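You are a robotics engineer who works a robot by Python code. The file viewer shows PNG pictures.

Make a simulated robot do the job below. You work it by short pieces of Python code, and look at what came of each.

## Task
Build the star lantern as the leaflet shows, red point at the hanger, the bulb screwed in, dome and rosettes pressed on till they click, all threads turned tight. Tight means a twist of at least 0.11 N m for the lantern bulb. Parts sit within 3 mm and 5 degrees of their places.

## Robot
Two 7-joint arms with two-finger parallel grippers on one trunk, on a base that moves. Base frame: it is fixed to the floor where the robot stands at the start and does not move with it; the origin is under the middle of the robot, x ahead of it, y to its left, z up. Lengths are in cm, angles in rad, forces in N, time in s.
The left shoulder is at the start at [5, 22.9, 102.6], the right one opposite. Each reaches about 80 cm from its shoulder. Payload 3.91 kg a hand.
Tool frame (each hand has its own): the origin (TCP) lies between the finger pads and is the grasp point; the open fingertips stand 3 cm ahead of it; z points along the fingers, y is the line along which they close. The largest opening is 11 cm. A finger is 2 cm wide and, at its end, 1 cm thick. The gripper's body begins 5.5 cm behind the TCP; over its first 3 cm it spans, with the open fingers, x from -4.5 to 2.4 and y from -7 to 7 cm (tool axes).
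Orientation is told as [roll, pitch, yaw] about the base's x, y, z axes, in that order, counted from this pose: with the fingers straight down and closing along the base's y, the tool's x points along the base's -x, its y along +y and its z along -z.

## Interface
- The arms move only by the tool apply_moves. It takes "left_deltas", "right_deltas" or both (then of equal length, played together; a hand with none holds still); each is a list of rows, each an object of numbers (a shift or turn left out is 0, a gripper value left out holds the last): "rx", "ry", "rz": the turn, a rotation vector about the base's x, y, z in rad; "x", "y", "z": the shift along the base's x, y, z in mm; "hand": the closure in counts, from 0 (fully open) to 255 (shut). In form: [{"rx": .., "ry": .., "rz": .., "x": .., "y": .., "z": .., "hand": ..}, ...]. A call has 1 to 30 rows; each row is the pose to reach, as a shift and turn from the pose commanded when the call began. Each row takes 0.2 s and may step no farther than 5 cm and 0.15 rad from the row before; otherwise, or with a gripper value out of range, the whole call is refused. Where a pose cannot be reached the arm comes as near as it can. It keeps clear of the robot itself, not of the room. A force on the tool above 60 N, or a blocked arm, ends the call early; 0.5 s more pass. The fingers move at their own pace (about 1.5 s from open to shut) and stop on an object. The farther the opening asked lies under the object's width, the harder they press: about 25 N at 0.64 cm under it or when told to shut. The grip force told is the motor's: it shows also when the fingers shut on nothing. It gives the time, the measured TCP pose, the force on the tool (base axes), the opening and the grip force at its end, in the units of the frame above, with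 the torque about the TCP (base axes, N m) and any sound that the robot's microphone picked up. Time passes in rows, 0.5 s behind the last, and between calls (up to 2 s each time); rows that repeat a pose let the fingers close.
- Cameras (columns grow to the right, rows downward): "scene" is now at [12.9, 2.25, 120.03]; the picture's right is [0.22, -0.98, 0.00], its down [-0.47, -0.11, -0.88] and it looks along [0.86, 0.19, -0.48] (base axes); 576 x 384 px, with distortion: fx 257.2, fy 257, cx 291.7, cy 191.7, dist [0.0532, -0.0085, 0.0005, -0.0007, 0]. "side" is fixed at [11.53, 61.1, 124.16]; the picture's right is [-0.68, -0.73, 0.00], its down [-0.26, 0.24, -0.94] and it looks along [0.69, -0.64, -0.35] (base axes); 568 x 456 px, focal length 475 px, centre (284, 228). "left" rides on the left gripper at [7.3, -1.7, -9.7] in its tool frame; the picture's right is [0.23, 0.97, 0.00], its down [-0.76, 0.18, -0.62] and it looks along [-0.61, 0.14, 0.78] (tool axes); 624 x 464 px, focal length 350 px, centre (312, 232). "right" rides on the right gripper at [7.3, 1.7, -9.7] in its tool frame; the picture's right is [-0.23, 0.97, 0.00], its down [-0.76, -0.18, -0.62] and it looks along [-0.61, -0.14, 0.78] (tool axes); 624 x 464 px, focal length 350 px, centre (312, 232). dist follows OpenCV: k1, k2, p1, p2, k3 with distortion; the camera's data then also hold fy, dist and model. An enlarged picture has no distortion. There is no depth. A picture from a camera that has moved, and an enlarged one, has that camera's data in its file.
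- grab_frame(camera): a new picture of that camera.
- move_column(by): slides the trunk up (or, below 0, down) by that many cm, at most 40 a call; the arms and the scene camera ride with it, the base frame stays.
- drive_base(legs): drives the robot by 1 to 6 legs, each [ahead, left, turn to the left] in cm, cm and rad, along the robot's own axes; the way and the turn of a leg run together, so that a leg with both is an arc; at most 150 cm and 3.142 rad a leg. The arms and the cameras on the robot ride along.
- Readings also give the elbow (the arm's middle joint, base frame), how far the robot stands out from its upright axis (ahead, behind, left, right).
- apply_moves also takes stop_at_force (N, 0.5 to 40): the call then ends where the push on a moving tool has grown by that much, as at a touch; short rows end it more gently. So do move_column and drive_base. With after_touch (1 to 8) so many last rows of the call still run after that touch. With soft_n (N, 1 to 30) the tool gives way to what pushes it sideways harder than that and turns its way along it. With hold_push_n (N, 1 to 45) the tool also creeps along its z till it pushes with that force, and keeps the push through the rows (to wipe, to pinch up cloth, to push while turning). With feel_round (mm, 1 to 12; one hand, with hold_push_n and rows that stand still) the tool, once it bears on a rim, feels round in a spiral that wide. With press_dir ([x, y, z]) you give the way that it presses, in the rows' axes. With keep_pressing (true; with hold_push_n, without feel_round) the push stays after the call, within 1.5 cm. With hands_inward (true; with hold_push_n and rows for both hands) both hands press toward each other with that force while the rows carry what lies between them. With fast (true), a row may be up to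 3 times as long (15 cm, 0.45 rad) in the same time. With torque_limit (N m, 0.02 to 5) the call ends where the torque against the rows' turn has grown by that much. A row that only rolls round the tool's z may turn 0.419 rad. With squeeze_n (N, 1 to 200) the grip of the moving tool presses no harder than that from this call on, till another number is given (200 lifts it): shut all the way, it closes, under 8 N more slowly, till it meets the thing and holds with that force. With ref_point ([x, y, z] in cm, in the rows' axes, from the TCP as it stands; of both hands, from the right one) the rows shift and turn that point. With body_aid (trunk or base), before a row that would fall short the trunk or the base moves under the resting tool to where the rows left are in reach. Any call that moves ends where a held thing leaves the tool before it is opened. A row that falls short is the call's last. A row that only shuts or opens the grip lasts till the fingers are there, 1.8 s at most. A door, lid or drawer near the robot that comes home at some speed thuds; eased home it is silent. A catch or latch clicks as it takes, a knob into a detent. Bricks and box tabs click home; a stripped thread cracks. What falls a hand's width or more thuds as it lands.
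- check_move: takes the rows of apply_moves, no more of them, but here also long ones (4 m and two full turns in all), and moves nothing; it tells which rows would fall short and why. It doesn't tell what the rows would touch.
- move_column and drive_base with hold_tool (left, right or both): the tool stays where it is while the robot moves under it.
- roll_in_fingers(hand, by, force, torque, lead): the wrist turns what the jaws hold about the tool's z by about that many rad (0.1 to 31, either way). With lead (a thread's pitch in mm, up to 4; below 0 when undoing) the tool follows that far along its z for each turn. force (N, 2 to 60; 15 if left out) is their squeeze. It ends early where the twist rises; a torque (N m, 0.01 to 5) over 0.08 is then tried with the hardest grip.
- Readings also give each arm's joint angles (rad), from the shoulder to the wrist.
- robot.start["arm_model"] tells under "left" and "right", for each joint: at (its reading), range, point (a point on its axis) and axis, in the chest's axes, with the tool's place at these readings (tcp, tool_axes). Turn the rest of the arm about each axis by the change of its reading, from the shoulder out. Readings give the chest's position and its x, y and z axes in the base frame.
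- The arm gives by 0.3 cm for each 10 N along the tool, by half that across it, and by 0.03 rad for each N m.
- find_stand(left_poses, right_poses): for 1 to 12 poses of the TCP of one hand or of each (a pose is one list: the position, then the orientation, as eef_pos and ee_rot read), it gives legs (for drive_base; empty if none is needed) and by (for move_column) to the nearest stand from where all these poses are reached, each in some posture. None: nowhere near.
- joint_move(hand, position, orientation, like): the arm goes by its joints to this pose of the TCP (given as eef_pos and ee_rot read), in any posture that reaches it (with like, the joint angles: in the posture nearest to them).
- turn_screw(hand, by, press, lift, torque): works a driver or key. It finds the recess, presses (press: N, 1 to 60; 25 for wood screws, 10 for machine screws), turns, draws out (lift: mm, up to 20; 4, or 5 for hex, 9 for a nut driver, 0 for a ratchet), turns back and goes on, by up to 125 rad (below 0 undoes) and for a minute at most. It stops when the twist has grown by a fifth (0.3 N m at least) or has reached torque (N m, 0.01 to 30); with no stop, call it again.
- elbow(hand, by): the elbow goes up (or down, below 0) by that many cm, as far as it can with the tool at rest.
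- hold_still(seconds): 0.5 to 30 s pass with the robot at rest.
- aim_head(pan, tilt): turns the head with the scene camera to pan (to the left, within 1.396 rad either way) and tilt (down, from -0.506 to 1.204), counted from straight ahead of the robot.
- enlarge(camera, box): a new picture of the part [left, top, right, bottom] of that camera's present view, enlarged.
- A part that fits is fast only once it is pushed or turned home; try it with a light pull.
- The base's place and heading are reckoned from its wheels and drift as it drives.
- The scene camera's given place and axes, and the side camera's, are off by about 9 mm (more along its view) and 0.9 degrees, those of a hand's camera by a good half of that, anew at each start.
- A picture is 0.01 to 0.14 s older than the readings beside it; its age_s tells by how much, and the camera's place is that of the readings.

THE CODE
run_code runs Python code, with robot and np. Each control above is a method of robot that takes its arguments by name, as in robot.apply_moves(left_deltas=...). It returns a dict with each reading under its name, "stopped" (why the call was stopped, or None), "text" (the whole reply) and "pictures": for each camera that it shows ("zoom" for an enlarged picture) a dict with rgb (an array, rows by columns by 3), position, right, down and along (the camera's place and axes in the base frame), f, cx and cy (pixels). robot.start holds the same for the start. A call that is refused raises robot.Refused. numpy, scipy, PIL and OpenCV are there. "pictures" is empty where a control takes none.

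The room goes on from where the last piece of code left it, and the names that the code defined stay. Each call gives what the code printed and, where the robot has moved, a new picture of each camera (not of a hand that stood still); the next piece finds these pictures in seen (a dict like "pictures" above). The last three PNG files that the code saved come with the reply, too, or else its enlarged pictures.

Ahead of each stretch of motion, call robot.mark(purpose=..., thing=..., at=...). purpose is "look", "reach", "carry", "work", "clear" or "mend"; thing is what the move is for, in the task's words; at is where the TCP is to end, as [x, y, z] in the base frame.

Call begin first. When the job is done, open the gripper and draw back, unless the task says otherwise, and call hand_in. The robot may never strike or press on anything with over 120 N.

Request:
begin()

```text
The code runs in /workdir/runs/start0.
clock: 0.0
left_eef_pos: [39.05, 21.64, 114.39]
left_ee_rot: [0.0, -0.001, 0.002]
left_contact_force: [-0.5, -0.1, -0.4]
left_ft_torque: [0.03, -0.02, 0.0]
left_opening: 11.01
left_finger_force: 0.2
left_joint angles: [-0.377, 2.529, 0.881, 1.571, -0.686, 1.749, -2.443]
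left_elbow: [15.85, 39.14, 126.51]
right_eef_pos: [39.93, -11.73, 113.4]
right_ee_rot: [0.002, 0.001, 0.0]
right_contact_force: [0.0, -0.5, 0.4]
right_ft_torque: [0.03, 0.0, 0.07]
right_opening: 11.01
right_finger_force: 0.0
right_joint angles: [2.168, 0.492, -1.412, 1.504, -1.026, 2.011, -1.962]
right_elbow: [28.09, -35.91, 118.81]
trunk travel left (down, up): [-24.6, 25.7]
robot x, y, heading: [0.02, 0.06, 0.0]
stands out: [44.4, 29.5, 46.9, 42.4]
chest position: [-0.03, 0.01, 102.64]
chest axes: [[1.0, 0.0, 0.0], [0.0, 1.0, 0.0], [0.0, 0.0, 1.0]]
head pan, tilt: [0.222, 0.501]
at 0 s; pictures: scene, right, left, side
```

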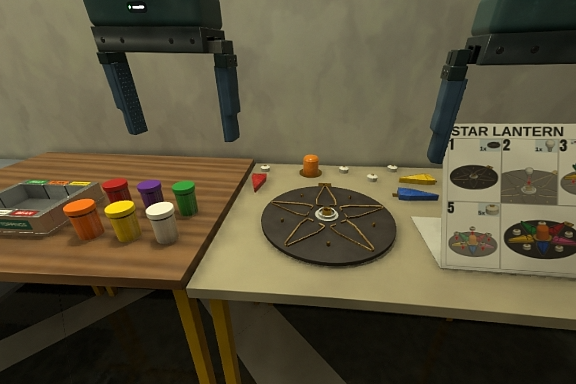

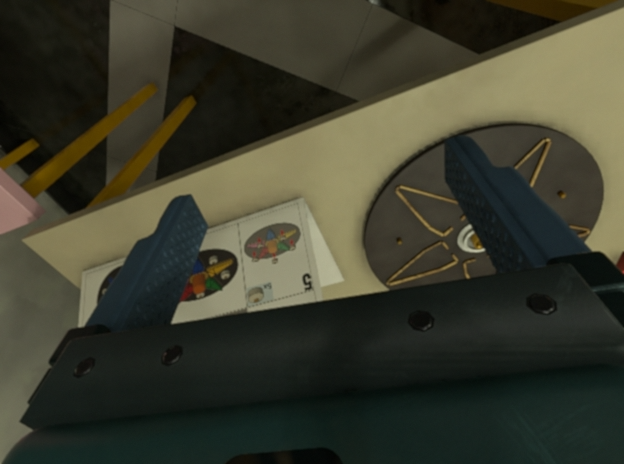

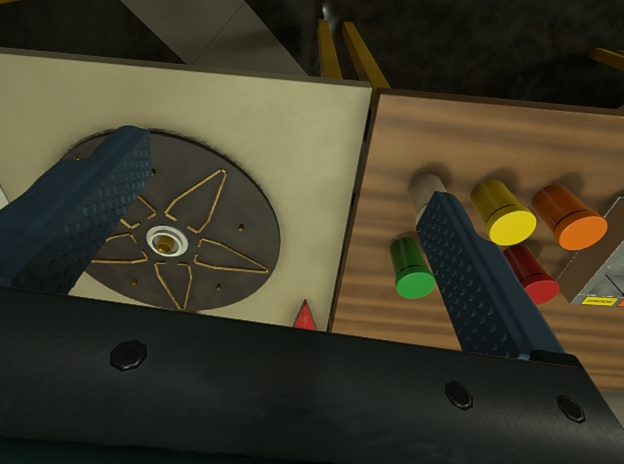

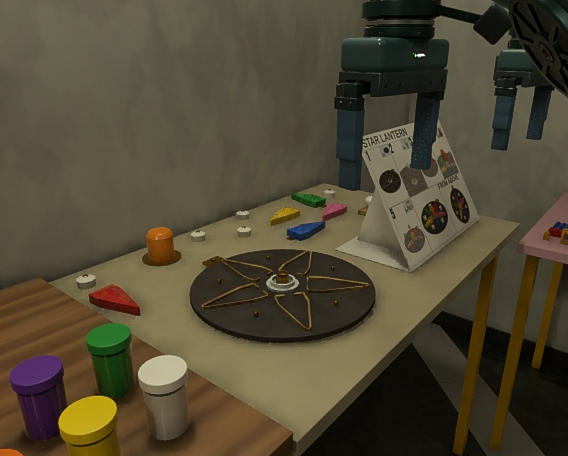

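```python
from PIL import Image
print(robot.start.keys())
print(robot.start['arm_model'])
def save(p,name,scale=1):
    im=Image.fromarray(p['rgb'] if isinstance(p,dict) else p)
    if scale!=1: im=im.resize((int(im.width*scale),int(im.height*scale)),Image.LANCZOS)
    im.save(name)
r=robot.enlarge(camera='scene',box=[430,115,576,280]); save(r['pictures']['zoom'],'a.png'); print(r['text'])
r=robot.enlarge(camera='side',box=[340,110,500,280]); save(r['pictures']['zoom'],'b.png')
r=robot.enlarge(camera='side',box=[220,160,400,270]); save(r['pictures']['zoom'],'c.png')
print({k:v for k,v in r['pictures']['zoom'].items() if k!='rgb'}, r['pictures']['zoom']['rgb'].shape)
```

```text
dict_keys(['stopped', 'text', 'clock', 'left_eef_pos', 'left_ee_rot', 'left_contact_force', 'left_ft_torque', 'left_opening', 'left_finger_force', 'left_joint angles', 'left_elbow', 'right_eef_pos', 'right_ee_rot', 'right_contact_force', 'right_ft_torque', 'right_opening', 'right_finger_force', 'right_joint angles', 'right_elbow', 'trunk travel left (down, up)', 'robot x, y, heading', 'stands out', 'chest position', 'chest axes', 'head pan, tilt', 'pictures', 'arm_model'])
{'left': {'at': [-0.37682, 2.52968, 0.88104, 1.5708, -0.68679, 1.74969, -2.44398], 'range': [[-1.15192, 2.96706], [-0.40143, 2.56563], [-2.56563, 2.56563], [0.03491, 2.51327], [-2.86234, 2.86234], [-2.00713, 2.00713], [-3.00197, 3.00197]], 'point': [[5.0, 16.46, 0.0], [5.0, 22.9, 0.0], [7.8, 28.24, 7.08], [15.84, 39.45, 23.95], [23.69, 34.53, 27.18], [39.09, 21.66, 30.81], [39.09, 21.66, 25.31]], 'axis': [[0.0, -1.0, 0.0], [0.9299, 0.0, -0.3679], [-0.3011, -0.5745, -0.7611], [0.5827, 0.5209, -0.6237], [-0.7548, 0.6313, -0.178], [0.6415, 0.7671, 0.0002], [-0.0002, -0.0001, 1.0]], 'slides': [False, False, False, False, False, False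, False], 'tcp': [39.09, 21.66, 11.81], 'tool_axes': [[-1.0, -0.0011, -0.0002], [-0.0011, 1.0, 0.0001], [0.0002, 0.0001, -1.0]]}, 'right': {'at': [2.1677, 0.49288, -1.4118, 1.50517, -1.0266, 2.00992, -1.96175], 'range': [[-1.15192, 2.96706], [-0.40143, 2.56563], [-2.56563, 2.56563], [0.03491, 2.51327], [-2.86234, 2.86234], [-2.00713, 2.00713], [-3.00197, 3.00197]], 'point': [[5.0, -16.46, 0.0], [5.0, -22.9, 0.0], [11.78, -27.3, 4.61], [28.18, -35.83, 16.14], [32.9, -28.86, 21.16], [39.93, -11.78, 29.83], [39.93, -11.78, 24.33]], 'axis': [[0.0, -1.0, 0.0], [0.5621, 0.0, -0.8271], [0.7286, -0.4732, 0.4952], [-0.617, -0.1395, 0.7745], [0.3446, 0.8369, 0.4253], [-0.9247, 0.3806, 0.0003], [-0.0003, 0.0002, -1.0]], 'slides': [False, False, False, False, False, False, False], 'tcp': [39.93, -11.78, 10.83], 'tool_axes': [[-1.0, -0.0005, 0.0003], [-0.0005, 1.0, 0.0002], [-0.0003, 0.0002, -1.0]]}}
2.37 times; it has an f, cx and cy of its own
{'position': array([ 11.53,  61.1 , 124.16]), 'right': array([-0.6813, -0.732 ,  0.    ]), 'down': array([-0.2552,  0.2375, -0.9373]), 'along': array([ 0.6861, -0.6386, -0.3486]), 'f': 1497.8, 'cx': 202.0, 'cy': 269.0, 'age_s': 0.035} (456, 568, 3)
at 0 s; pictures: a.png, b.png, c.png
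```

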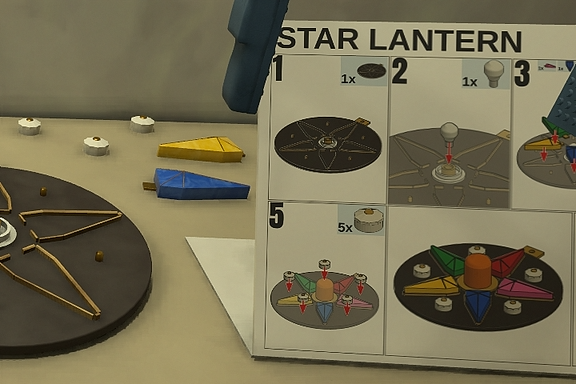

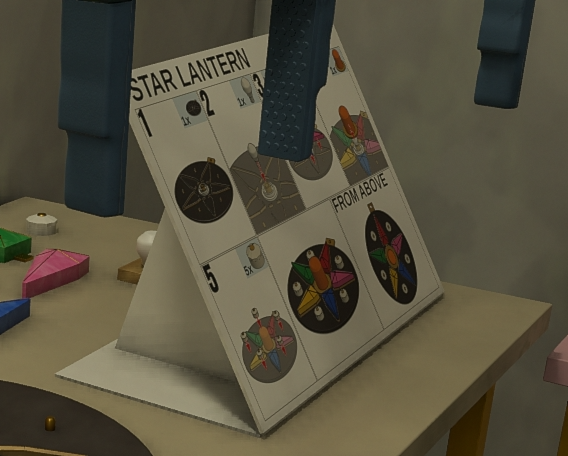

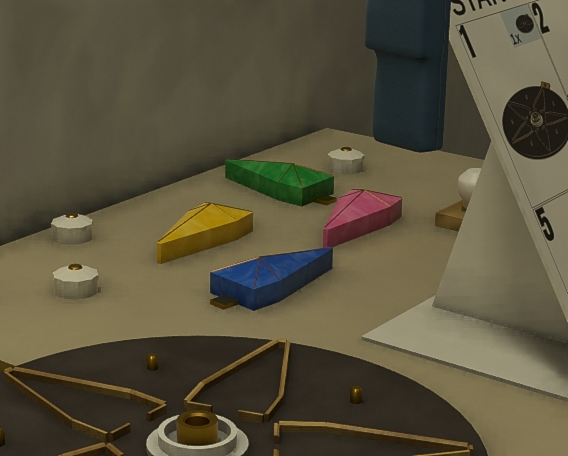

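```python
S0={k:v for k,v in robot.start['pictures'].items()}
Z0={}
for nm,box in dict(plate=[255,160,405,270],back=[240,140,360,220],backr=[340,140,460,220]).items():
    Z0[nm]=robot.enlarge(camera='scene',box=box)['pictures']['zoom']
robot.mark(purpose='look',thing='leaflet',at=[39.93,-11.73,113.4])
r=robot.aim_head(pan=-0.25,tilt=0.5); print(r['text'])
print(r['pictures'].keys())
print({k:v for k,v in S0['scene'].items() if k!='rgb'})
```

```text
clock: 1.3
left_eef_pos: [39.05, 21.64, 114.4]
left_ee_rot: [0.0, -0.001, 0.002]
left_contact_force: [-0.3, -0.4, 0.3]
left_ft_torque: [0.0, -0.03, -0.01]
left_opening: 11.01
left_finger_force: 0.1
left_joint angles: [-0.377, 2.529, 0.881, 1.571, -0.686, 1.749, -2.443]
left_elbow: [15.85, 39.14, 126.51]
right_eef_pos: [39.93, -11.73, 113.4]
right_ee_rot: [0.002, 0.001, 0.0]
right_contact_force: [0.7, -0.5, 0.5]
right_ft_torque: [-0.01, 0.01, 0.0]
right_opening: 11.01
right_finger_force: 0.0
right_joint angles: [2.168, 0.492, -1.412, 1.504, -1.026, 2.011, -1.962]
right_elbow: [28.09, -35.91, 118.81]
trunk travel left (down, up): [-24.6, 25.7]
robot x, y, heading: [0.02, 0.06, 0.0]
stands out: [44.4, 29.5, 46.9, 42.4]
chest position: [-0.03, 0.01, 102.64]
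chest axes: [[1.0, 0.0, 0.0], [0.0, 1.0, 0.0], [0.0, 0.0, 1.0]]
head pan, tilt: [-0.248, 0.501]
dict_keys([])
{'position': array([ 12.9 ,   2.25, 120.03]), 'right': array([ 0.2201, -0.9755,  0.    ]), 'down': array([-0.469 , -0.1058, -0.8769]), 'along': array([ 0.8553,  0.193 , -0.4808]), 'f': 257.2, 'cx': 291.7, 'cy': 191.7, 'fy': 257.0, 'dist': array([ 0.0532, -0.0085,  0.0005, -0.0007,  0.    ]), 'model': 'radial', 'age_s': 0.04}
at 1 s; pictures: scene, side, 005_zoom.png, 006_zoom.png, 007_zoom.png
```

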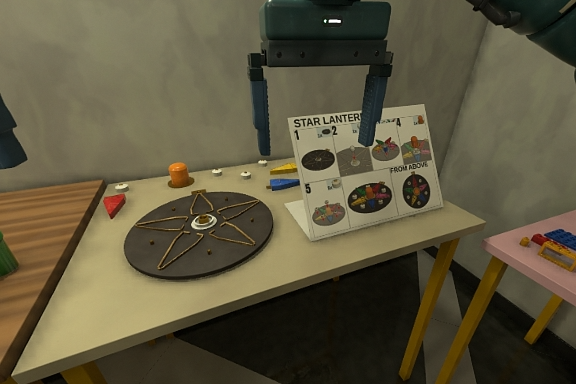

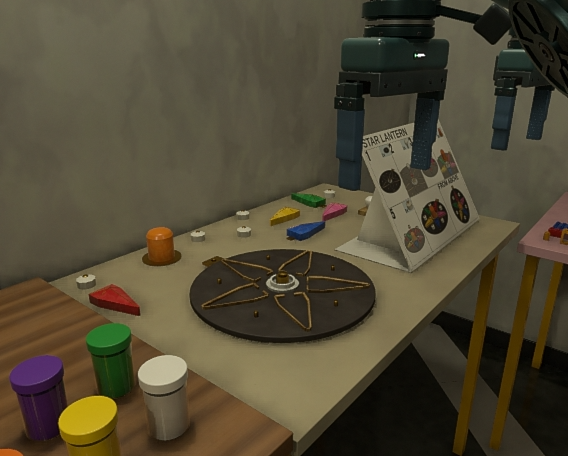

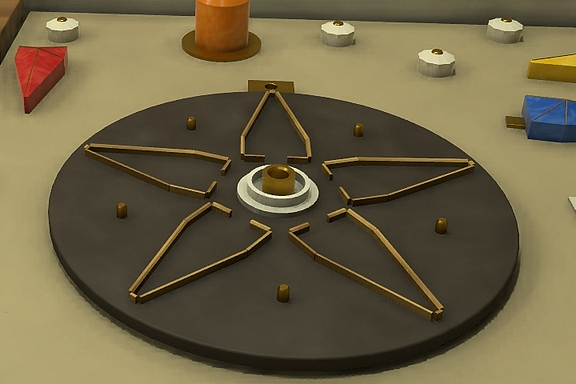

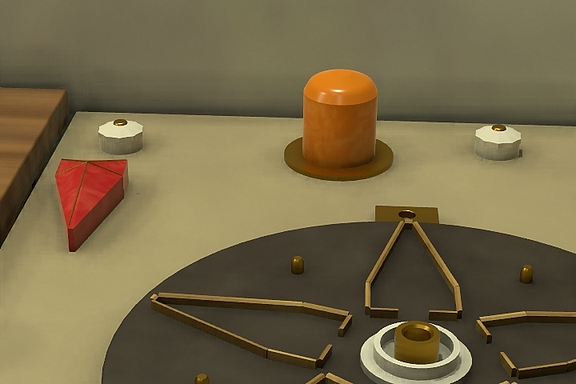

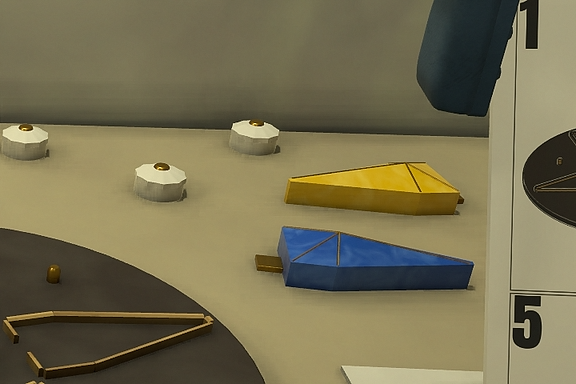

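```python
S1=dict(seen)
def zoom(cam,box,name=None,scale=1):
    p=robot.enlarge(camera=cam,box=box)['pictures']['zoom']
    if name: save(p,name,scale)
    return p
zoom('scene',[285,100,450,245],'a.png',2)
zoom('scene',[365,110,440,168],'b.png',2)
zoom('scene',[345,162,445,222],'c.png',2);
```

```text
at 1 s; pictures: a.png, b.png, c.png
```

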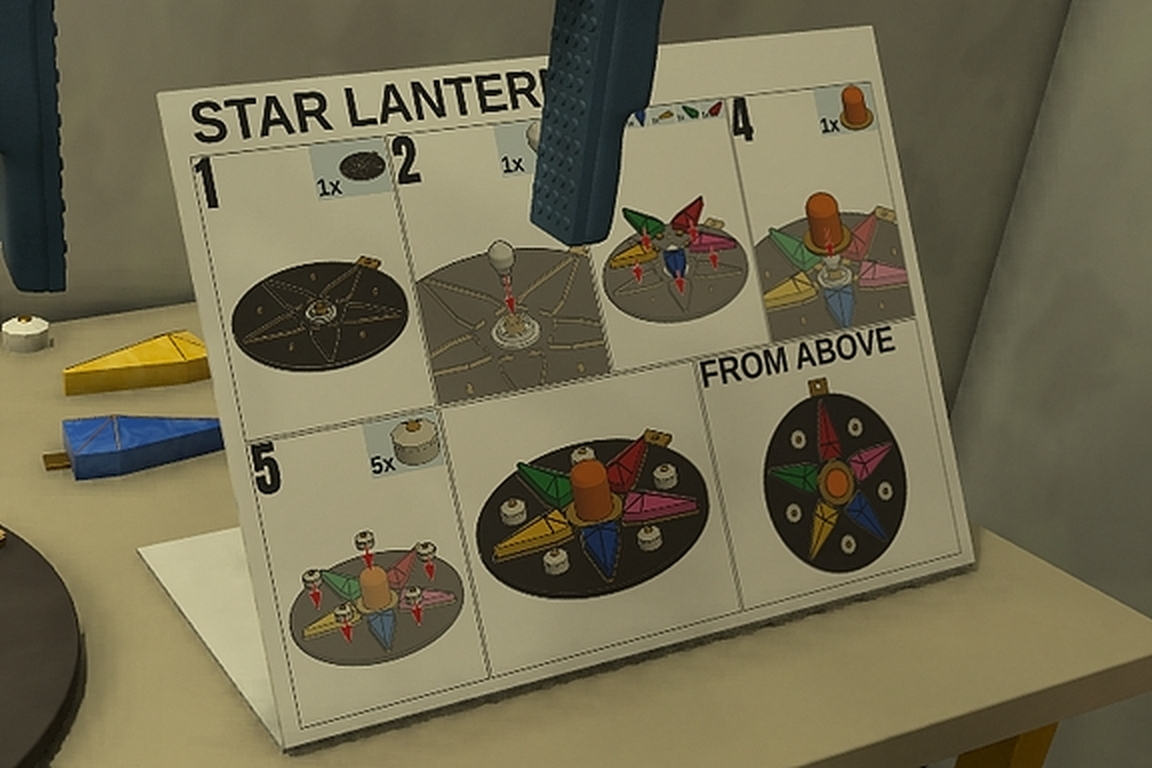

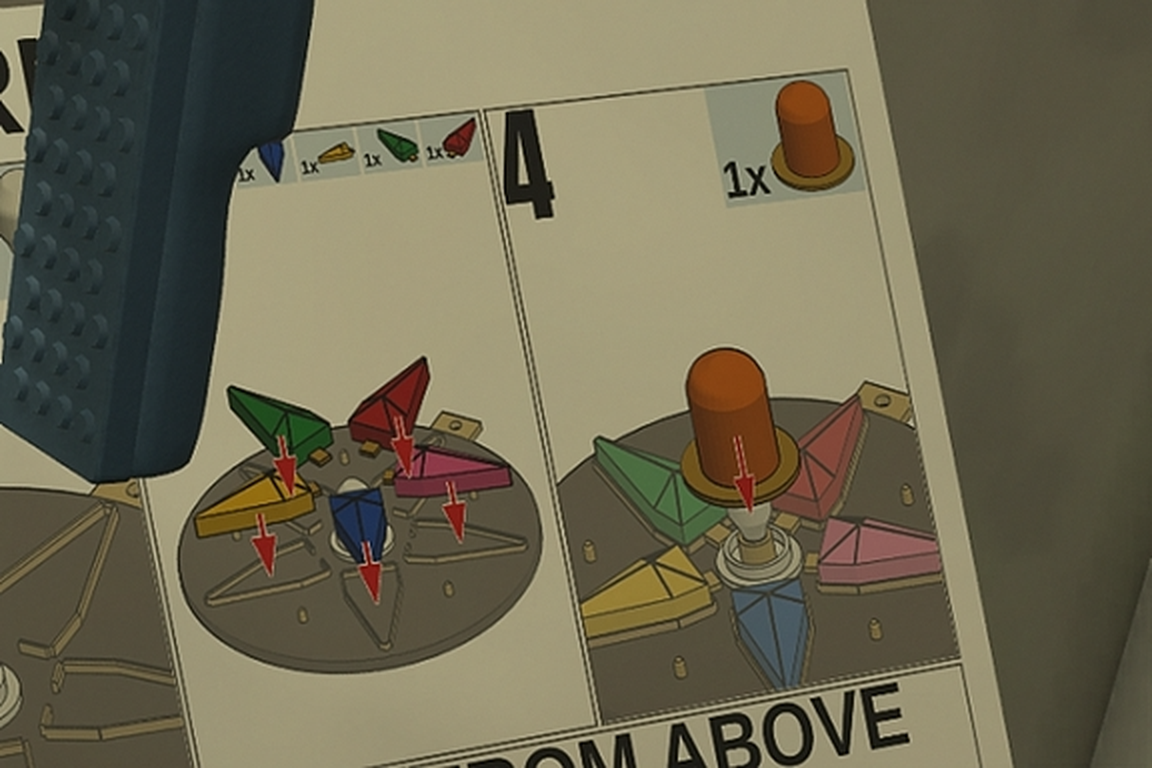

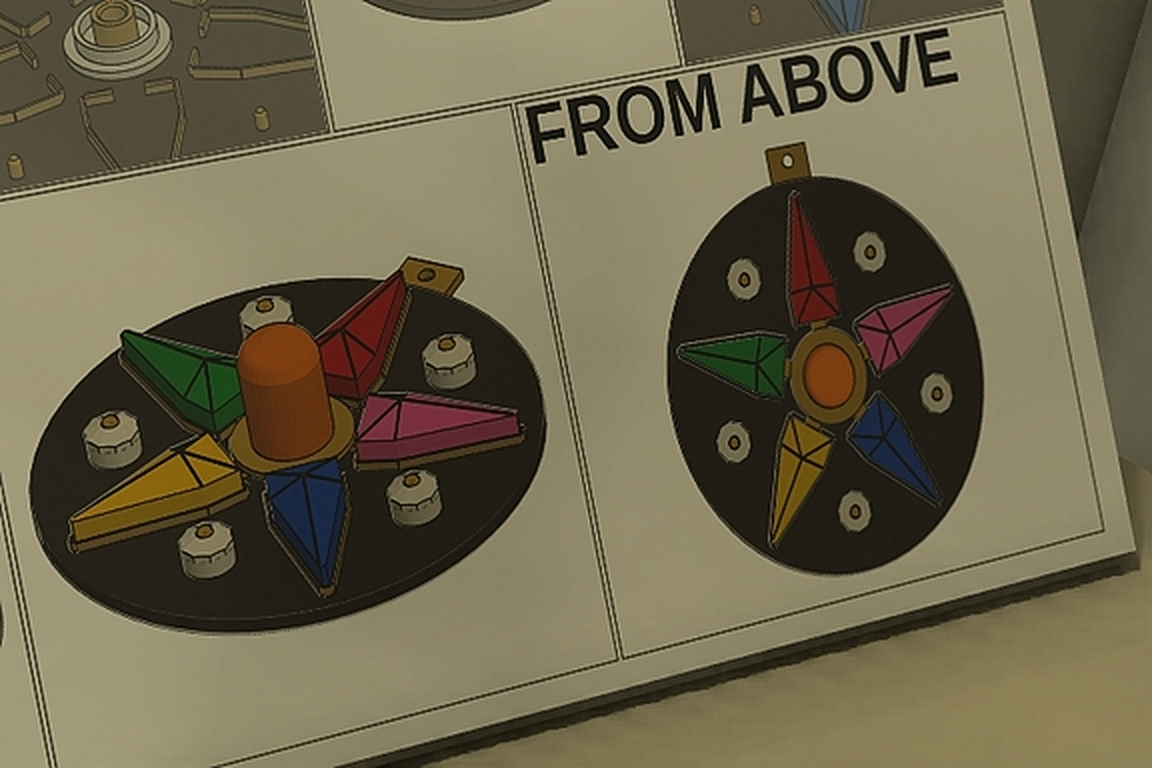

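```python
import cv2
from scipy.spatial.transform import Rotation as Rot
from scipy.optimize import least_squares
np.set_printoptions(precision=3,suppress=True,linewidth=160)
def camR(p):
    M=np.array([p['right'],p['down'],p['along']]).T
    u,s,vt=np.linalg.svd(M); return u@vt
def ray(p,uv):
    if 'dist' in p and p.get('dist') is not None:
        K=np.array([[p['f'],0,p['cx']],[0,p.get('fy',p['f']),p['cy']],[0,0,1.]])
        xy=cv2.undistortPoints(np.array([[uv]],float),K,np.array(p['dist']))[0,0]
    else: xy=[(uv[0]-p['cx'])/p['f'],(uv[1]-p['cy'])/p['f']]
    d=camR(p)@np.array([xy[0],xy[1],1.]); return np.array(p['position'],float),d/np.linalg.norm(d)
def onz(p,uv,z):
    o,d=ray(p,uv); return o+d*(z-o[2])/d[2]
def tri(obs):
    A=np.zeros((3,3));b=np.zeros(3)
    rs=[ray(p,uv) for p,uv in obs]
    for o,d in rs:
        M=np.eye(3)-np.outer(d,d);A+=M;b+=M@o
    X=np.linalg.solve(A,b)
    return X,np.array([np.linalg.norm(np.cross(X-o,d)) for o,d in rs])
ZL=zoom('left',[60,125,290,320],'a.png',2)
ZR=zoom('right',[360,115,610,300],'b.png',2)
ZS=zoom('side',[185,225,385,355],'c.png',2)
for p in (ZL,ZR,ZS): print({k:v for k,v in p.items() if k!='rgb'},p['rgb'].shape)
print(tri([(S0['scene'],(326,211)),(S0['side'],(283,276)),(S0['left'],(167,243))]))
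```

```text
{'position': array([ 31.95,  20.01, 124.11]), 'right': array([-0.227,  0.974,  0.001]), 'down': array([0.762, 0.177, 0.623]), 'along': array([ 0.607,  0.142, -0.782]), 'f': 831.8, 'cx': 638.0, 'cy': 254.6, 'age_s': 0.026} (464, 624, 3)
{'position': array([ 32.51,  -9.92, 123.29]), 'right': array([0.227, 0.974, 0.001]), 'down': array([ 0.762, -0.178,  0.623]), 'along': array([ 0.607, -0.141, -0.782]), 'f': 872.5, 'cx': -119.8, 'cy': 293.2, 'age_s': 0.018} (464, 624, 3)
{'position': array([ 11.53,  61.1 , 124.16]), 'right': array([-0.681, -0.732,  0.   ]), 'down': array([-0.255,  0.237, -0.937]), 'along': array([ 0.686, -0.639, -0.349]), 'f': 1348.0, 'cx': 281.2, 'cy': 51.9, 'age_s': 0.079} (456, 568, 3)
(array([70.524,  6.153, 83.698]), array([0.652, 0.78 , 0.296]))
at 1 s; pictures: a.png, b.png, c.png
```

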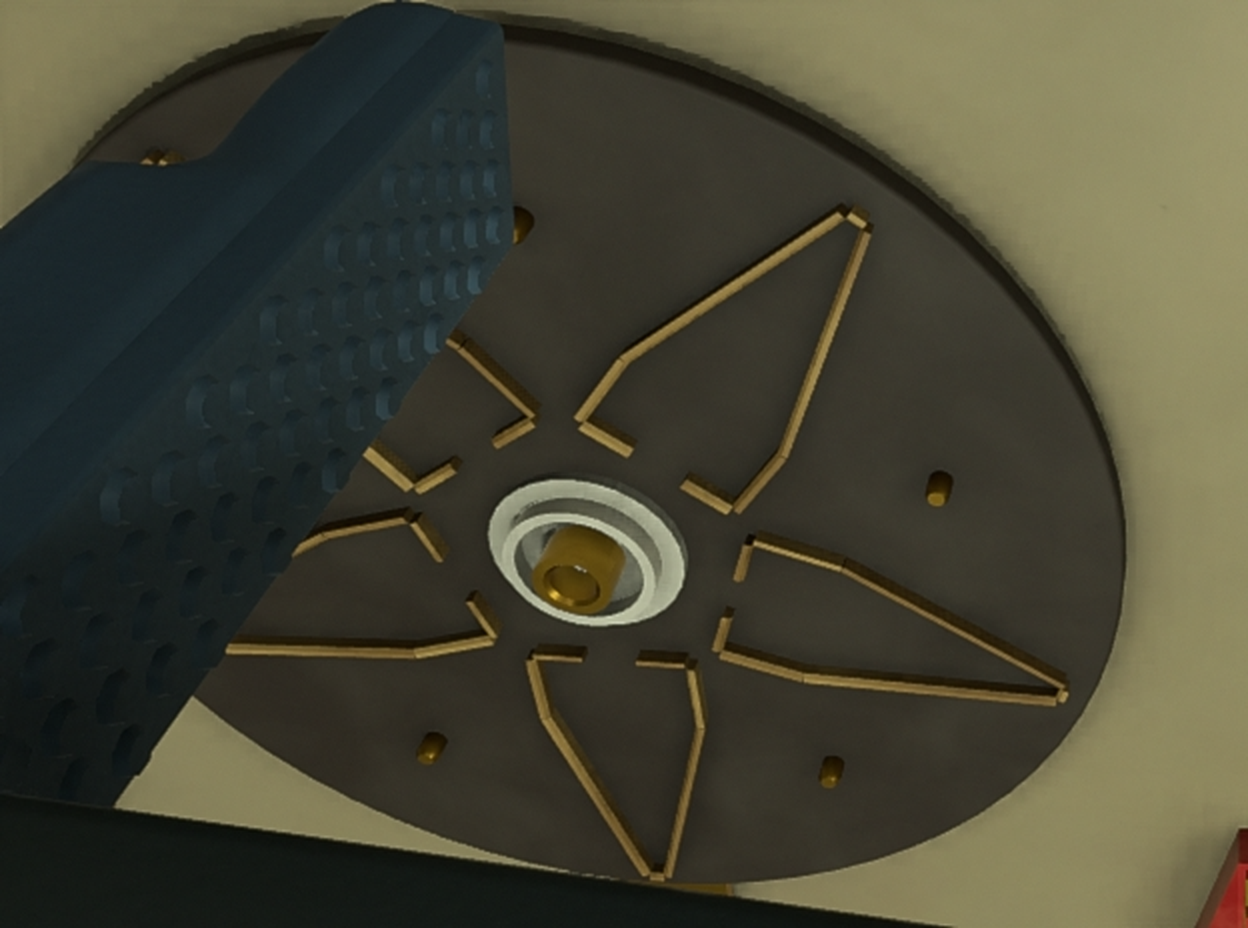

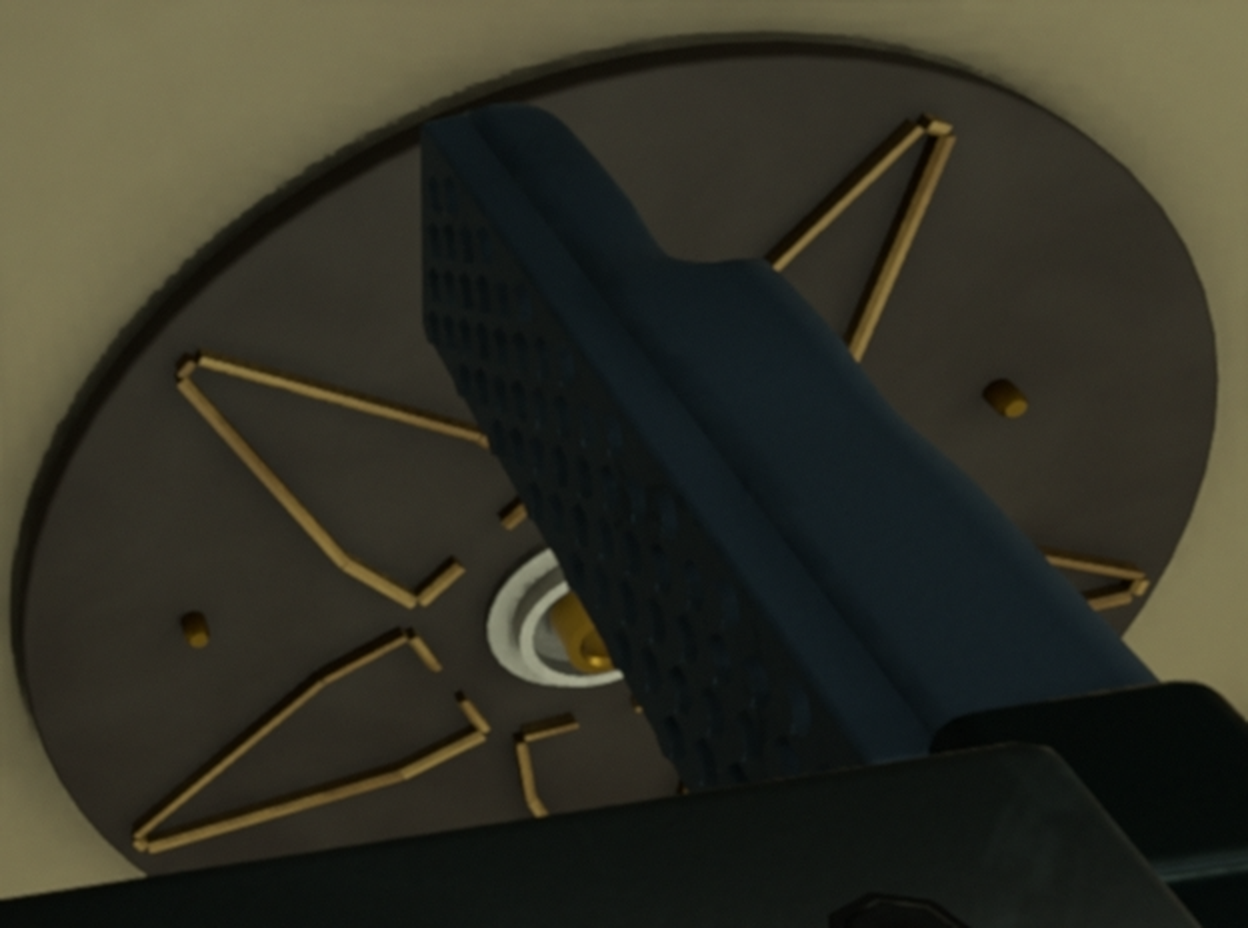

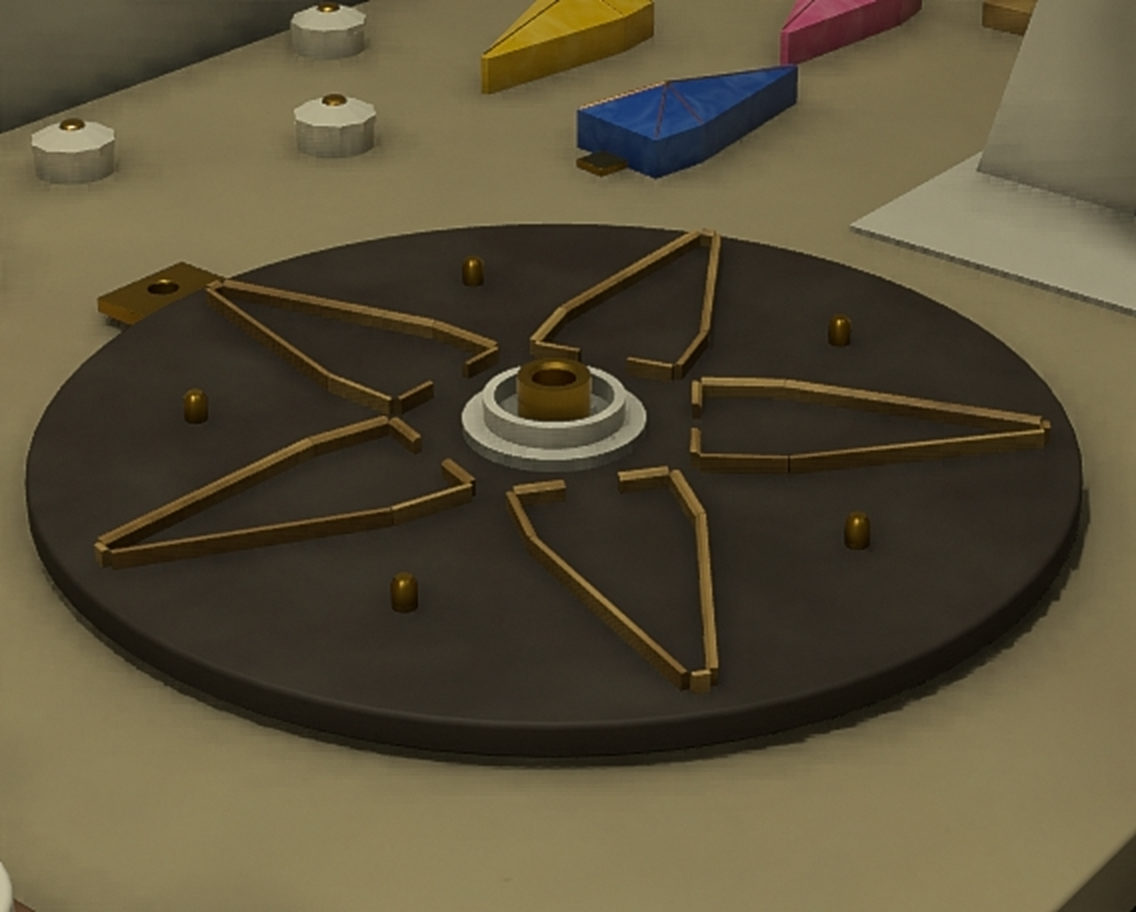

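```python
# ---------- bundle adjustment ----------
CAMS=['left','right','scene','side']
OBS=[]  # (cam, pic, name, uv, sigma_px)
def add(cam,p,d,scale=1,sig=0.7):
    for k,uv in d.items():
        OBS.append((cam,p,k,((uv[0]+0.5)/scale-0.5,(uv[1]+0.5)/scale-0.5),sig))
PAR=dict(cx=70.5,cy=6.1,z=82.3,psi=0.1,rT=14.5,rS=6.5,wS=2.2,rI=4.0,wI=1.8,rP=10,hP=0.5,hK=1.2)
PTS={}
CORR={c:np.zeros(6) for c in CAMS}
def plate_pt(name,P):
    if name=='K': return np.array([P['cx'],P['cy'],P['z']+P['hK']])
    t,k=name[:-1],int(name[-1]); a=P['psi']+k*2*np.pi/5; z=P['z']
    if t=='T': r,w=P['rT'],0
    elif t=='SL': r,w=P['rS'],P['wS']
    elif t=='SR': r,w=P['rS'],-P['wS']
    elif t=='IL': r,w=P['rI'],P['wI']
    elif t=='IR': r,w=P['rI'],-P['wI']
    elif t=='P': r,w=P['rP'],0; a+=np.pi/5; z+=P['hP']
    return np.array([P['cx']+r*np.cos(a)-w*np.sin(a),P['cy']+r*np.sin(a)+w*np.cos(a),z])
def isplate(n): return n=='K' or (n[:-1] in('T','SL','SR','IL','IR','P') and n[-1].isdigit())
def fix(cam,p,C=None):
    c=(C or CORR)[cam]; R=camR(p); q=dict(p)
    q['position']=np.array(p['position'])+R@c[:3]; R2=R@Rot.from_rotvec(c[3:]).as_matrix()
    q['right'],q['down'],q['along']=R2.T; return q
def proj(p,X):
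    X=np.asarray(X,float); v=(X-p['position'])@camR(p); x=v[...,0]/v[...,2];y=v[...,1]/v[...,2]
    if p.get('dist') is not None:
        k1,k2,p1,p2,k3=p['dist']; r2=x*x+y*y; s=1+k1*r2+k2*r2**2+k3*r2**3
        x,y=x*s+2*p1*x*y+p2*(r2+2*x*x),y*s+p1*(r2+2*y*y)+2*p2*x*y
    return np.stack([p['f']*x+p['cx'],p.get('fy',p['f'])*y+p['cy']],-1)
def BA(verbose=True):
    for cam,p,n,uv,s in OBS:
        if not isplate(n) and n not in PTS:
            ob=[(fix(c,q),u) for c,q,m,u,_ in OBS if m==n]
            PTS[n]=tri(ob)[0] if len(ob)>1 else onz(*ob[0],82)
    keys=list(PAR); pn=list(PTS)
    poses=sorted({(c,tuple(p['position'])) for c,p,*_ in OBS if c!='side'})
    x0=np.concatenate([[PAR[k] for k in keys]]+[CORR[c] for c in CAMS]+[PTS[n] for n in pn]+[np.zeros(6*len(poses))])
    groups={}
    for o in OBS: groups.setdefault(id(o[1]),[]).append(o)
    def unpack(x):
        P=dict(zip(keys,x)); i=len(keys); C={c:x[i+6*j:i+6*j+6] for j,c in enumerate(CAMS)}; i+=24
        Q={n:x[i+3*j:i+3*j+3] for j,n in enumerate(pn)}; i+=3*len(pn)
        E={k:x[i+6*j:i+6*j+6] for j,k in enumerate(poses)}
        return P,C,Q,E
    def f(x,detail=False):
        P,C,Q,E=unpack(x); out=[];det=[]
        for g in groups.values():
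            cam,p=g[0][:2]
            q=fix(cam,p,{cam:C[cam]+E.get((cam,tuple(p['position'])),0)})
            X=np.array([plate_pt(o[2],P) if isplate(o[2]) else Q[o[2]] for o in g])
            e=proj(q,X)-np.array([o[3] for o in g]); out.append((e/np.array([o[4] for o in g])[:,None]).ravel())
            det.append((cam,[o[2] for o in g],e))
        if detail: return det
        for c in CAMS:
            k=0.55 if c in('left','right') else 1
            out.append(C[c]/(k*np.array([.5,.5,.8,.009,.009,.009])))
        for k,e in E.items(): out.append(e/np.array([.03,.03,.03,.0012,.0012,.0012]))
        for n in pn: out.append((Q[n]-PTS[n])/50)
        return np.concatenate(out)
    s=least_squares(f,x0,loss='soft_l1',f_scale=2,x_scale='jac')
    P,C,Q,E=unpack(s.x); PAR.update(P);CORR.update(C);PTS.update(Q)
    sd=np.sqrt(np.diag(np.linalg.pinv(s.jac.T@s.jac))); Ps,Cs,Qs,_=unpack(sd)
    global POSEERR; POSEERR=E
    if verbose:
        print({k:(round(float(v),3),round(float(Ps[k]),3)) for k,v in PAR.items()})
        for c in CAMS: print(c,CORR[c],Cs[c])
        for n in pn: print(n,PTS[n],Qs[n])
        for cam,ns,e in f(s.x,True):
            m=np.linalg.norm(e,axis=1); print(cam,len(ns),'rms %.2f'%np.sqrt((m**2).mean()),'worst',ns[m.argmax()],'%.1f'%m.max())
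add('left',ZL,dict(T0=(657,877),SL0=(701,728),SR0=(546,718),IL0=(692,664),IR0=(531,657),T1=(1063,696),SL1=(843,568),SR1=(802,679),IL1=(749,540),IR1=(718,654),T2=(857,219),SL2=(622,360),SR2=(785,456),IL2=(578,422),IR2=(733,512),IR3=(536,420),IL3=(414,491),SR3=(459,345),IR4=(410,518),IL4=(494,642),SL4=(416,654),P0=(829,780),P1=(936,497),P4=(427,756),K=(573,585)),2)
add('right',ZR,dict(T2=(937,129),T3=(187,370),SL3=(346,566),IL3=(417,606),T4=(141,845),SR4=(321,683),SL4=(404,776),IR4=(410,636),IL4=(487,735),IR0=(522,740),T1=(1140,587),P1=(1016,408),P3=(199,638)),2)
add('side',ZS,dict(T0=(214,286),SL0=(329,377),SR0=(433,322),IL0=(394,400),IR0=(497,345),T1=(101,547),SR1=(310,440),SL1=(393,510),IR1=(390,418),IL1=(473,482),T2=(700,675),SR2=(531,535),SL2=(702,513),IR2=(511,489),IL2=(672,468),T3=(1045,424),SR3=(789,457),SL3=(786,381),IR3=(696,455),IL3=(697,379),T4=(708,232),SR4=(707,327),SL4=(560,308),IR4=(679,364),IL4=(533,343),P0=(195,392),P1=(404,576),P2=(857,516),P3=(839,317),P4=(472,259),K=(554,372)),2)
add('scene',Z0['plate'],dict(T0=(273,91),SL0=(243,139),SR0=(308,141),IL0=(241,156),IR0=(310,158),T1=(86,147),T2=(133,296),T3=(438,313),T4=(472,162),P0=(191,118),P1=(121,204),P2=(283,286),P3=(442,220),P4=(359,124),K=(279,173)),1,1.0)
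BA()
ZP1=zoom('scene',[115,180,285,285],'a.png',2)
ZS2=zoom('side',[280,170,385,250],'b.png',2)
ZS3=zoom('side',[65,205,215,325],'c.png',2)
```

```text
{'cx': (71.229, 0.468), 'cy': (6.59, 0.247), 'z': (82.305, 0.469), 'psi': (0.143, 0.003), 'rT': (16.254, 0.153), 'rS': (7.749, 0.074), 'wS': (2.73, 0.029), 'rI': (4.751, 0.046), 'wI': (2.687, 0.028), 'rP': (12.051, 0.113), 'hP': (0.403, 0.02), 'hK': (1.459, 0.041)}
left [ 0.202 -0.07   0.531 -0.001  0.003 -0.001] [0.227 0.202 0.322 0.002 0.003 0.003]
right [-0.123  0.085 -0.668 -0.001 -0.011  0.004] [0.25  0.21  0.331 0.003 0.003 0.003]
scene [ 0.188 -0.242  0.336  0.006 -0.012 -0.   ] [0.269 0.288 0.346 0.003 0.004 0.003]
side [ 0.138  0.198  0.548 -0.006 -0.007  0.   ] [0.348 0.3   0.514 0.002 0.003 0.002]
left 25 rms 0.77 worst IL4 1.7
right 13 rms 0.67 worst SR4 1.3
side 31 rms 0.78 worst SR4 2.2
scene 15 rms 1.21 worst SL0 2.7
at 1 s; pictures: a.png, b.png, c.png
```

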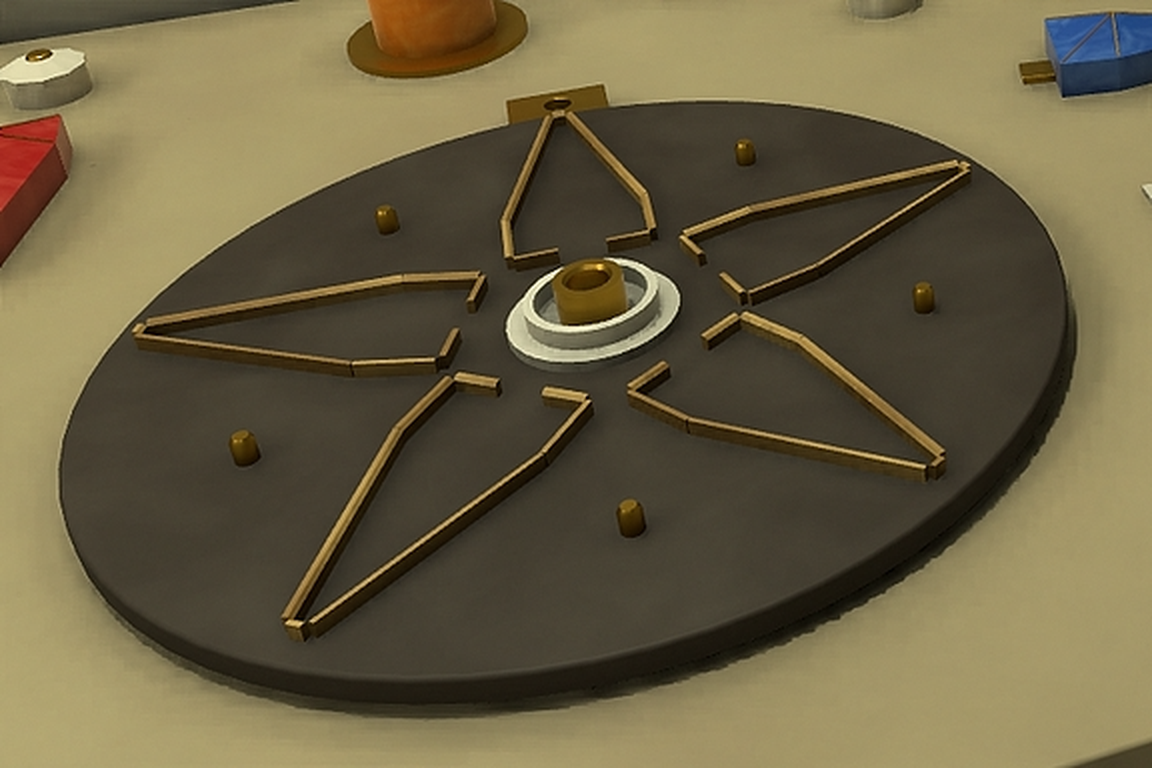

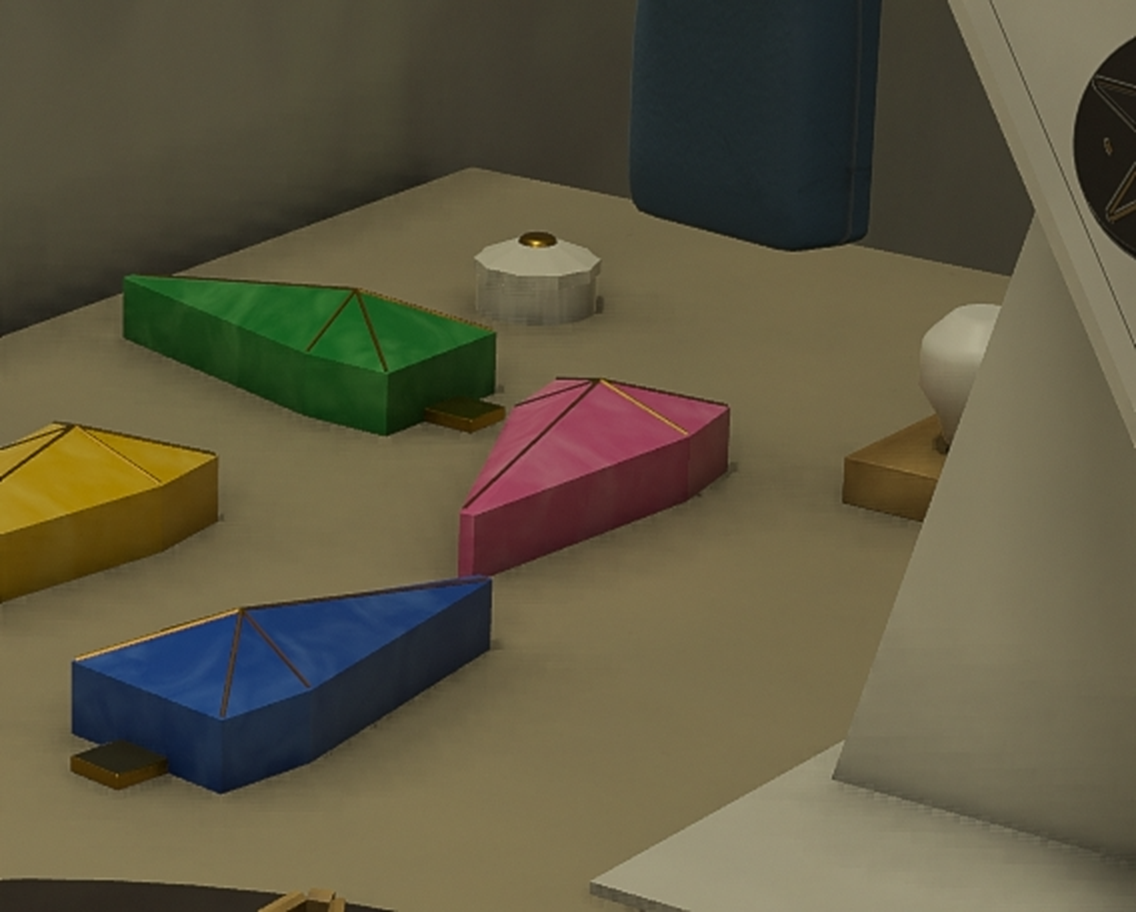

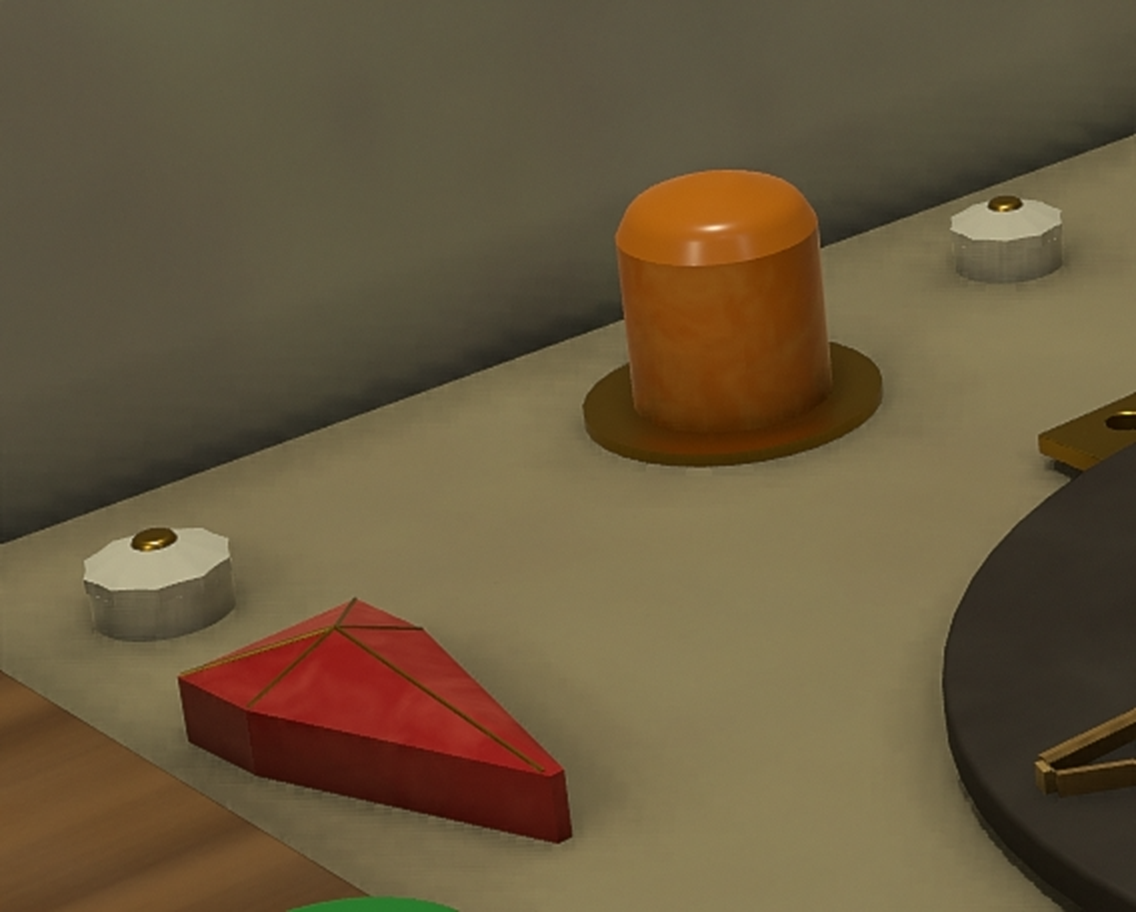

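```python
add('scene',ZP1,dict(T0=(557,112),SL0=(505,220),SR0=(646,196),IL0=(509,259),IR0=(654,231),T1=(139,328),SR1=(402,277),SL1=(352,364),IR1=(484,274),IL1=(440,360),T2=(295,624),SR2=(398,429),SL2=(543,454),IR2=(452,376),IL2=(591,398),T3=(937,461),SR3=(688,422),SL3=(803,338),IR3=(628,387),IL3=(743,314),T4=(964,165),SR4=(818,268),SL4=(749,208),IR4=(747,295),IL4=(682,235),P0=(385,209),P1=(241,436),P2=(630,505),P3=(924,286),P4=(744,143),K=(587,273)),2)
add('side',ZS3,dict(ra=(154,538),rb=(1004,203),redA=(336,627),redT=(559,773),redTb=(566,840),redc1=(178,677),redc2=(355,599),dome=(718,180)),2,1.0)
add('scene',Z0['back'],dict(ra=(120,122),rb=(498,127),redA=(86,161),redT=(70,229),redTb=(72,250),redc1=(60,159),redc2=(128,159),dome=(340,73)),1,1.2)
add('side',ZS,dict(rb=(72,124),rc=(334,100),rd=(327,7),bluA=(667,83),bluT=(793,67),yelT=(486,57),bluc1=(577,109),bluc2=(656,139),bluc2b=(656,177),leaf1=(851,226)),2,1.0)
add('scene',Z0['backr'],dict(rb=(26,127),rc=(161,166),rd=(256,123),bluA=(339,232),bluT=(473,262),yelT=(289,179),yelA=(407,162),bluc1=(282,227),bluc2=(289,263),bluc2b=(285,286),leaf1=(342,366)),1,1.2)
add('side',ZS2,dict(bluA=(243,609),bluT=(484,578),bluc1=(73,661),bluc2=(222,719),bluc2b=(222,793),yelA=(73,426),leaf1=(591,885)),2,1.2)
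BA()
sd=fix('side',ZS2); zt=PTS['bluc2b'][2]
for n,uv,h in [('re',(537,239),2.3),('grnTb',(125,337),0),('grnc',(387,435),0),('grnc2',(495,394),0),('pnkT',(466,576),0),('pnkc',(728,470),0),('blk',(843,502),0),('leafback',(833,778),0.2)]:
    print(n,onz(sd,np.array(uv)/2,zt+h))
s=fix('side',S0['side']); sc=fix('scene',S1['scene'])
for n,uv in [('tbl far right',(324,183)),('tbl near right',(519,222)),('tbl near left',(295,434)),('tbl far left',(48,282)),('leaf fl',(409,270)),('leaf fr',(479,219))]:
    print(n,onz(s,uv,zt))
for n,uv in [('tbl near right',(487,223)),('tbl near left',(14,375)),('tbl far left',(108,181)),('leaf fl',(311,242)),('leaf fr',(443,207))]:
    print(n,onz(sc,uv,zt))
print('leaf tl',tri([(s,(360,138)),(sc,(288,118))]),'tr',tri([(s,(434,116)),(sc,(424,104))]))
```

```text
{'cx': (71.366, 0.448), 'cy': (6.532, 0.247), 'z': (82.022, 0.435), 'psi': (0.142, 0.003), 'rT': (16.409, 0.123), 'rS': (7.824, 0.06), 'wS': (2.762, 0.023), 'rI': (4.798, 0.038), 'wI': (2.718, 0.023), 'rP': (12.17, 0.092), 'hP': (0.413, 0.017), 'hK': (1.51, 0.038)}
left [ 0.334 -0.143  0.293 -0.001  0.003 -0.001] [0.214 0.201 0.287 0.002 0.003 0.003]
right [-0.343  0.029 -0.902 -0.    -0.012  0.004] [0.218 0.203 0.299 0.003 0.003 0.003]
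scene [ 0.009 -0.184 -0.068  0.005 -0.01  -0.   ] [0.19  0.239 0.233 0.002 0.003 0.002]
side [ 0.077  0.357 -0.1   -0.006 -0.007  0.   ] [0.339 0.288 0.377 0.001 0.003 0.002]
ra [99.52  33.245 82.178] [0.684 0.392 0.451]
rb [104.957   3.828  82.191] [0.715 0.343 0.45 ]
redA [89.735 32.521 83.136] [0.604 0.365 0.441]
redT [81.785 30.88  81.852] [0.542 0.34  0.447]
redTb [81.828 30.902 80.105] [0.542 0.341 0.458]
redc1 [92.191 35.552 81.917] [0.626 0.384 0.45 ]
redc2 [93.403 30.606 81.829] [0.633 0.367 0.451]
dome [100.649  15.865  87.291] [0.686 0.344 0.419]
rc [99.631 -6.23  82.197] [0.695 0.344 0.457]
rd [109.911 -13.863  82.144] [0.792 0.394 0.466]
bluA [ 89.482 -16.724  83.129] [0.609 0.344 0.443]
bluT [ 89.568 -24.943  81.843] [0.621 0.38  0.454]
yelT [ 99.7   -15.122  82.022] [0.706 0.368 0.461]
bluc1 [ 92.05  -13.791  81.901] [0.627 0.342 0.451]
bluc2 [ 86.976 -13.623  81.962] [0.587 0.327 0.449]
bluc2b [ 87.048 -13.709  80.17 ] [0.588 0.328 0.46 ]
leaf1 [ 77.786 -15.678  80.297] [0.52  0.312 0.457]
yelA [102.211 -23.249  83.026] [0.723 0.405 0.453]
left 25 rms 0.80 worst IL4 1.7
right 13 rms 0.66 worst SR4 1.3
side 41 rms 0.73 worst SR4 2.3
scene 15 rms 1.27 worst SL0 2.9
scene 31 rms 0.73 worst IR3 1.6
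side 8 rms 0.25 worst redTb 0.6
scene 8 rms 0.59 worst redTb 1.3
scene 11 rms 0.73 worst bluc2 1.2
side 7 rms 0.47 worst leaf1 0.8
re [106.837 -45.85   82.47 ]
grnTb [113.418 -35.722  80.17 ]
grnc [102.114 -34.761  80.17 ]
grnc2 [102.574 -39.546  80.17 ]
pnkT [ 93.014 -28.12   80.17 ]
pnkc [ 93.919 -39.226  80.17 ]
blk [ 90.196 -39.42   80.17 ]
leafback [ 77.935 -23.972  80.37 ]
tbl far right [119.287 -56.762  80.17 ]
tbl near right [ 56.744 -65.95   80.17 ]
tbl near left [43.564 29.884 80.17 ]
tbl far left [106.086  38.461  80.17 ]
leaf fl [ 60.035 -19.173  80.17 ]
leaf fr [ 65.165 -60.425  80.17 ]
tbl near right [ 55.791 -65.109  80.17 ]
tbl near left [42.531 29.886 80.17 ]
tbl far left [108.133  40.207  80.17 ]
leaf fl [ 59.06  -18.357  80.17 ]
leaf fr [ 65.101 -60.117  80.17 ]
leaf tl (array([ 72.476, -16.101, 106.678]), array([0.027, 0.027])) tr (array([ 81.315, -59.165, 106.242]), array([0.089, 0.089]))
at 1 s; pictures: none, as the robot has not moved
```

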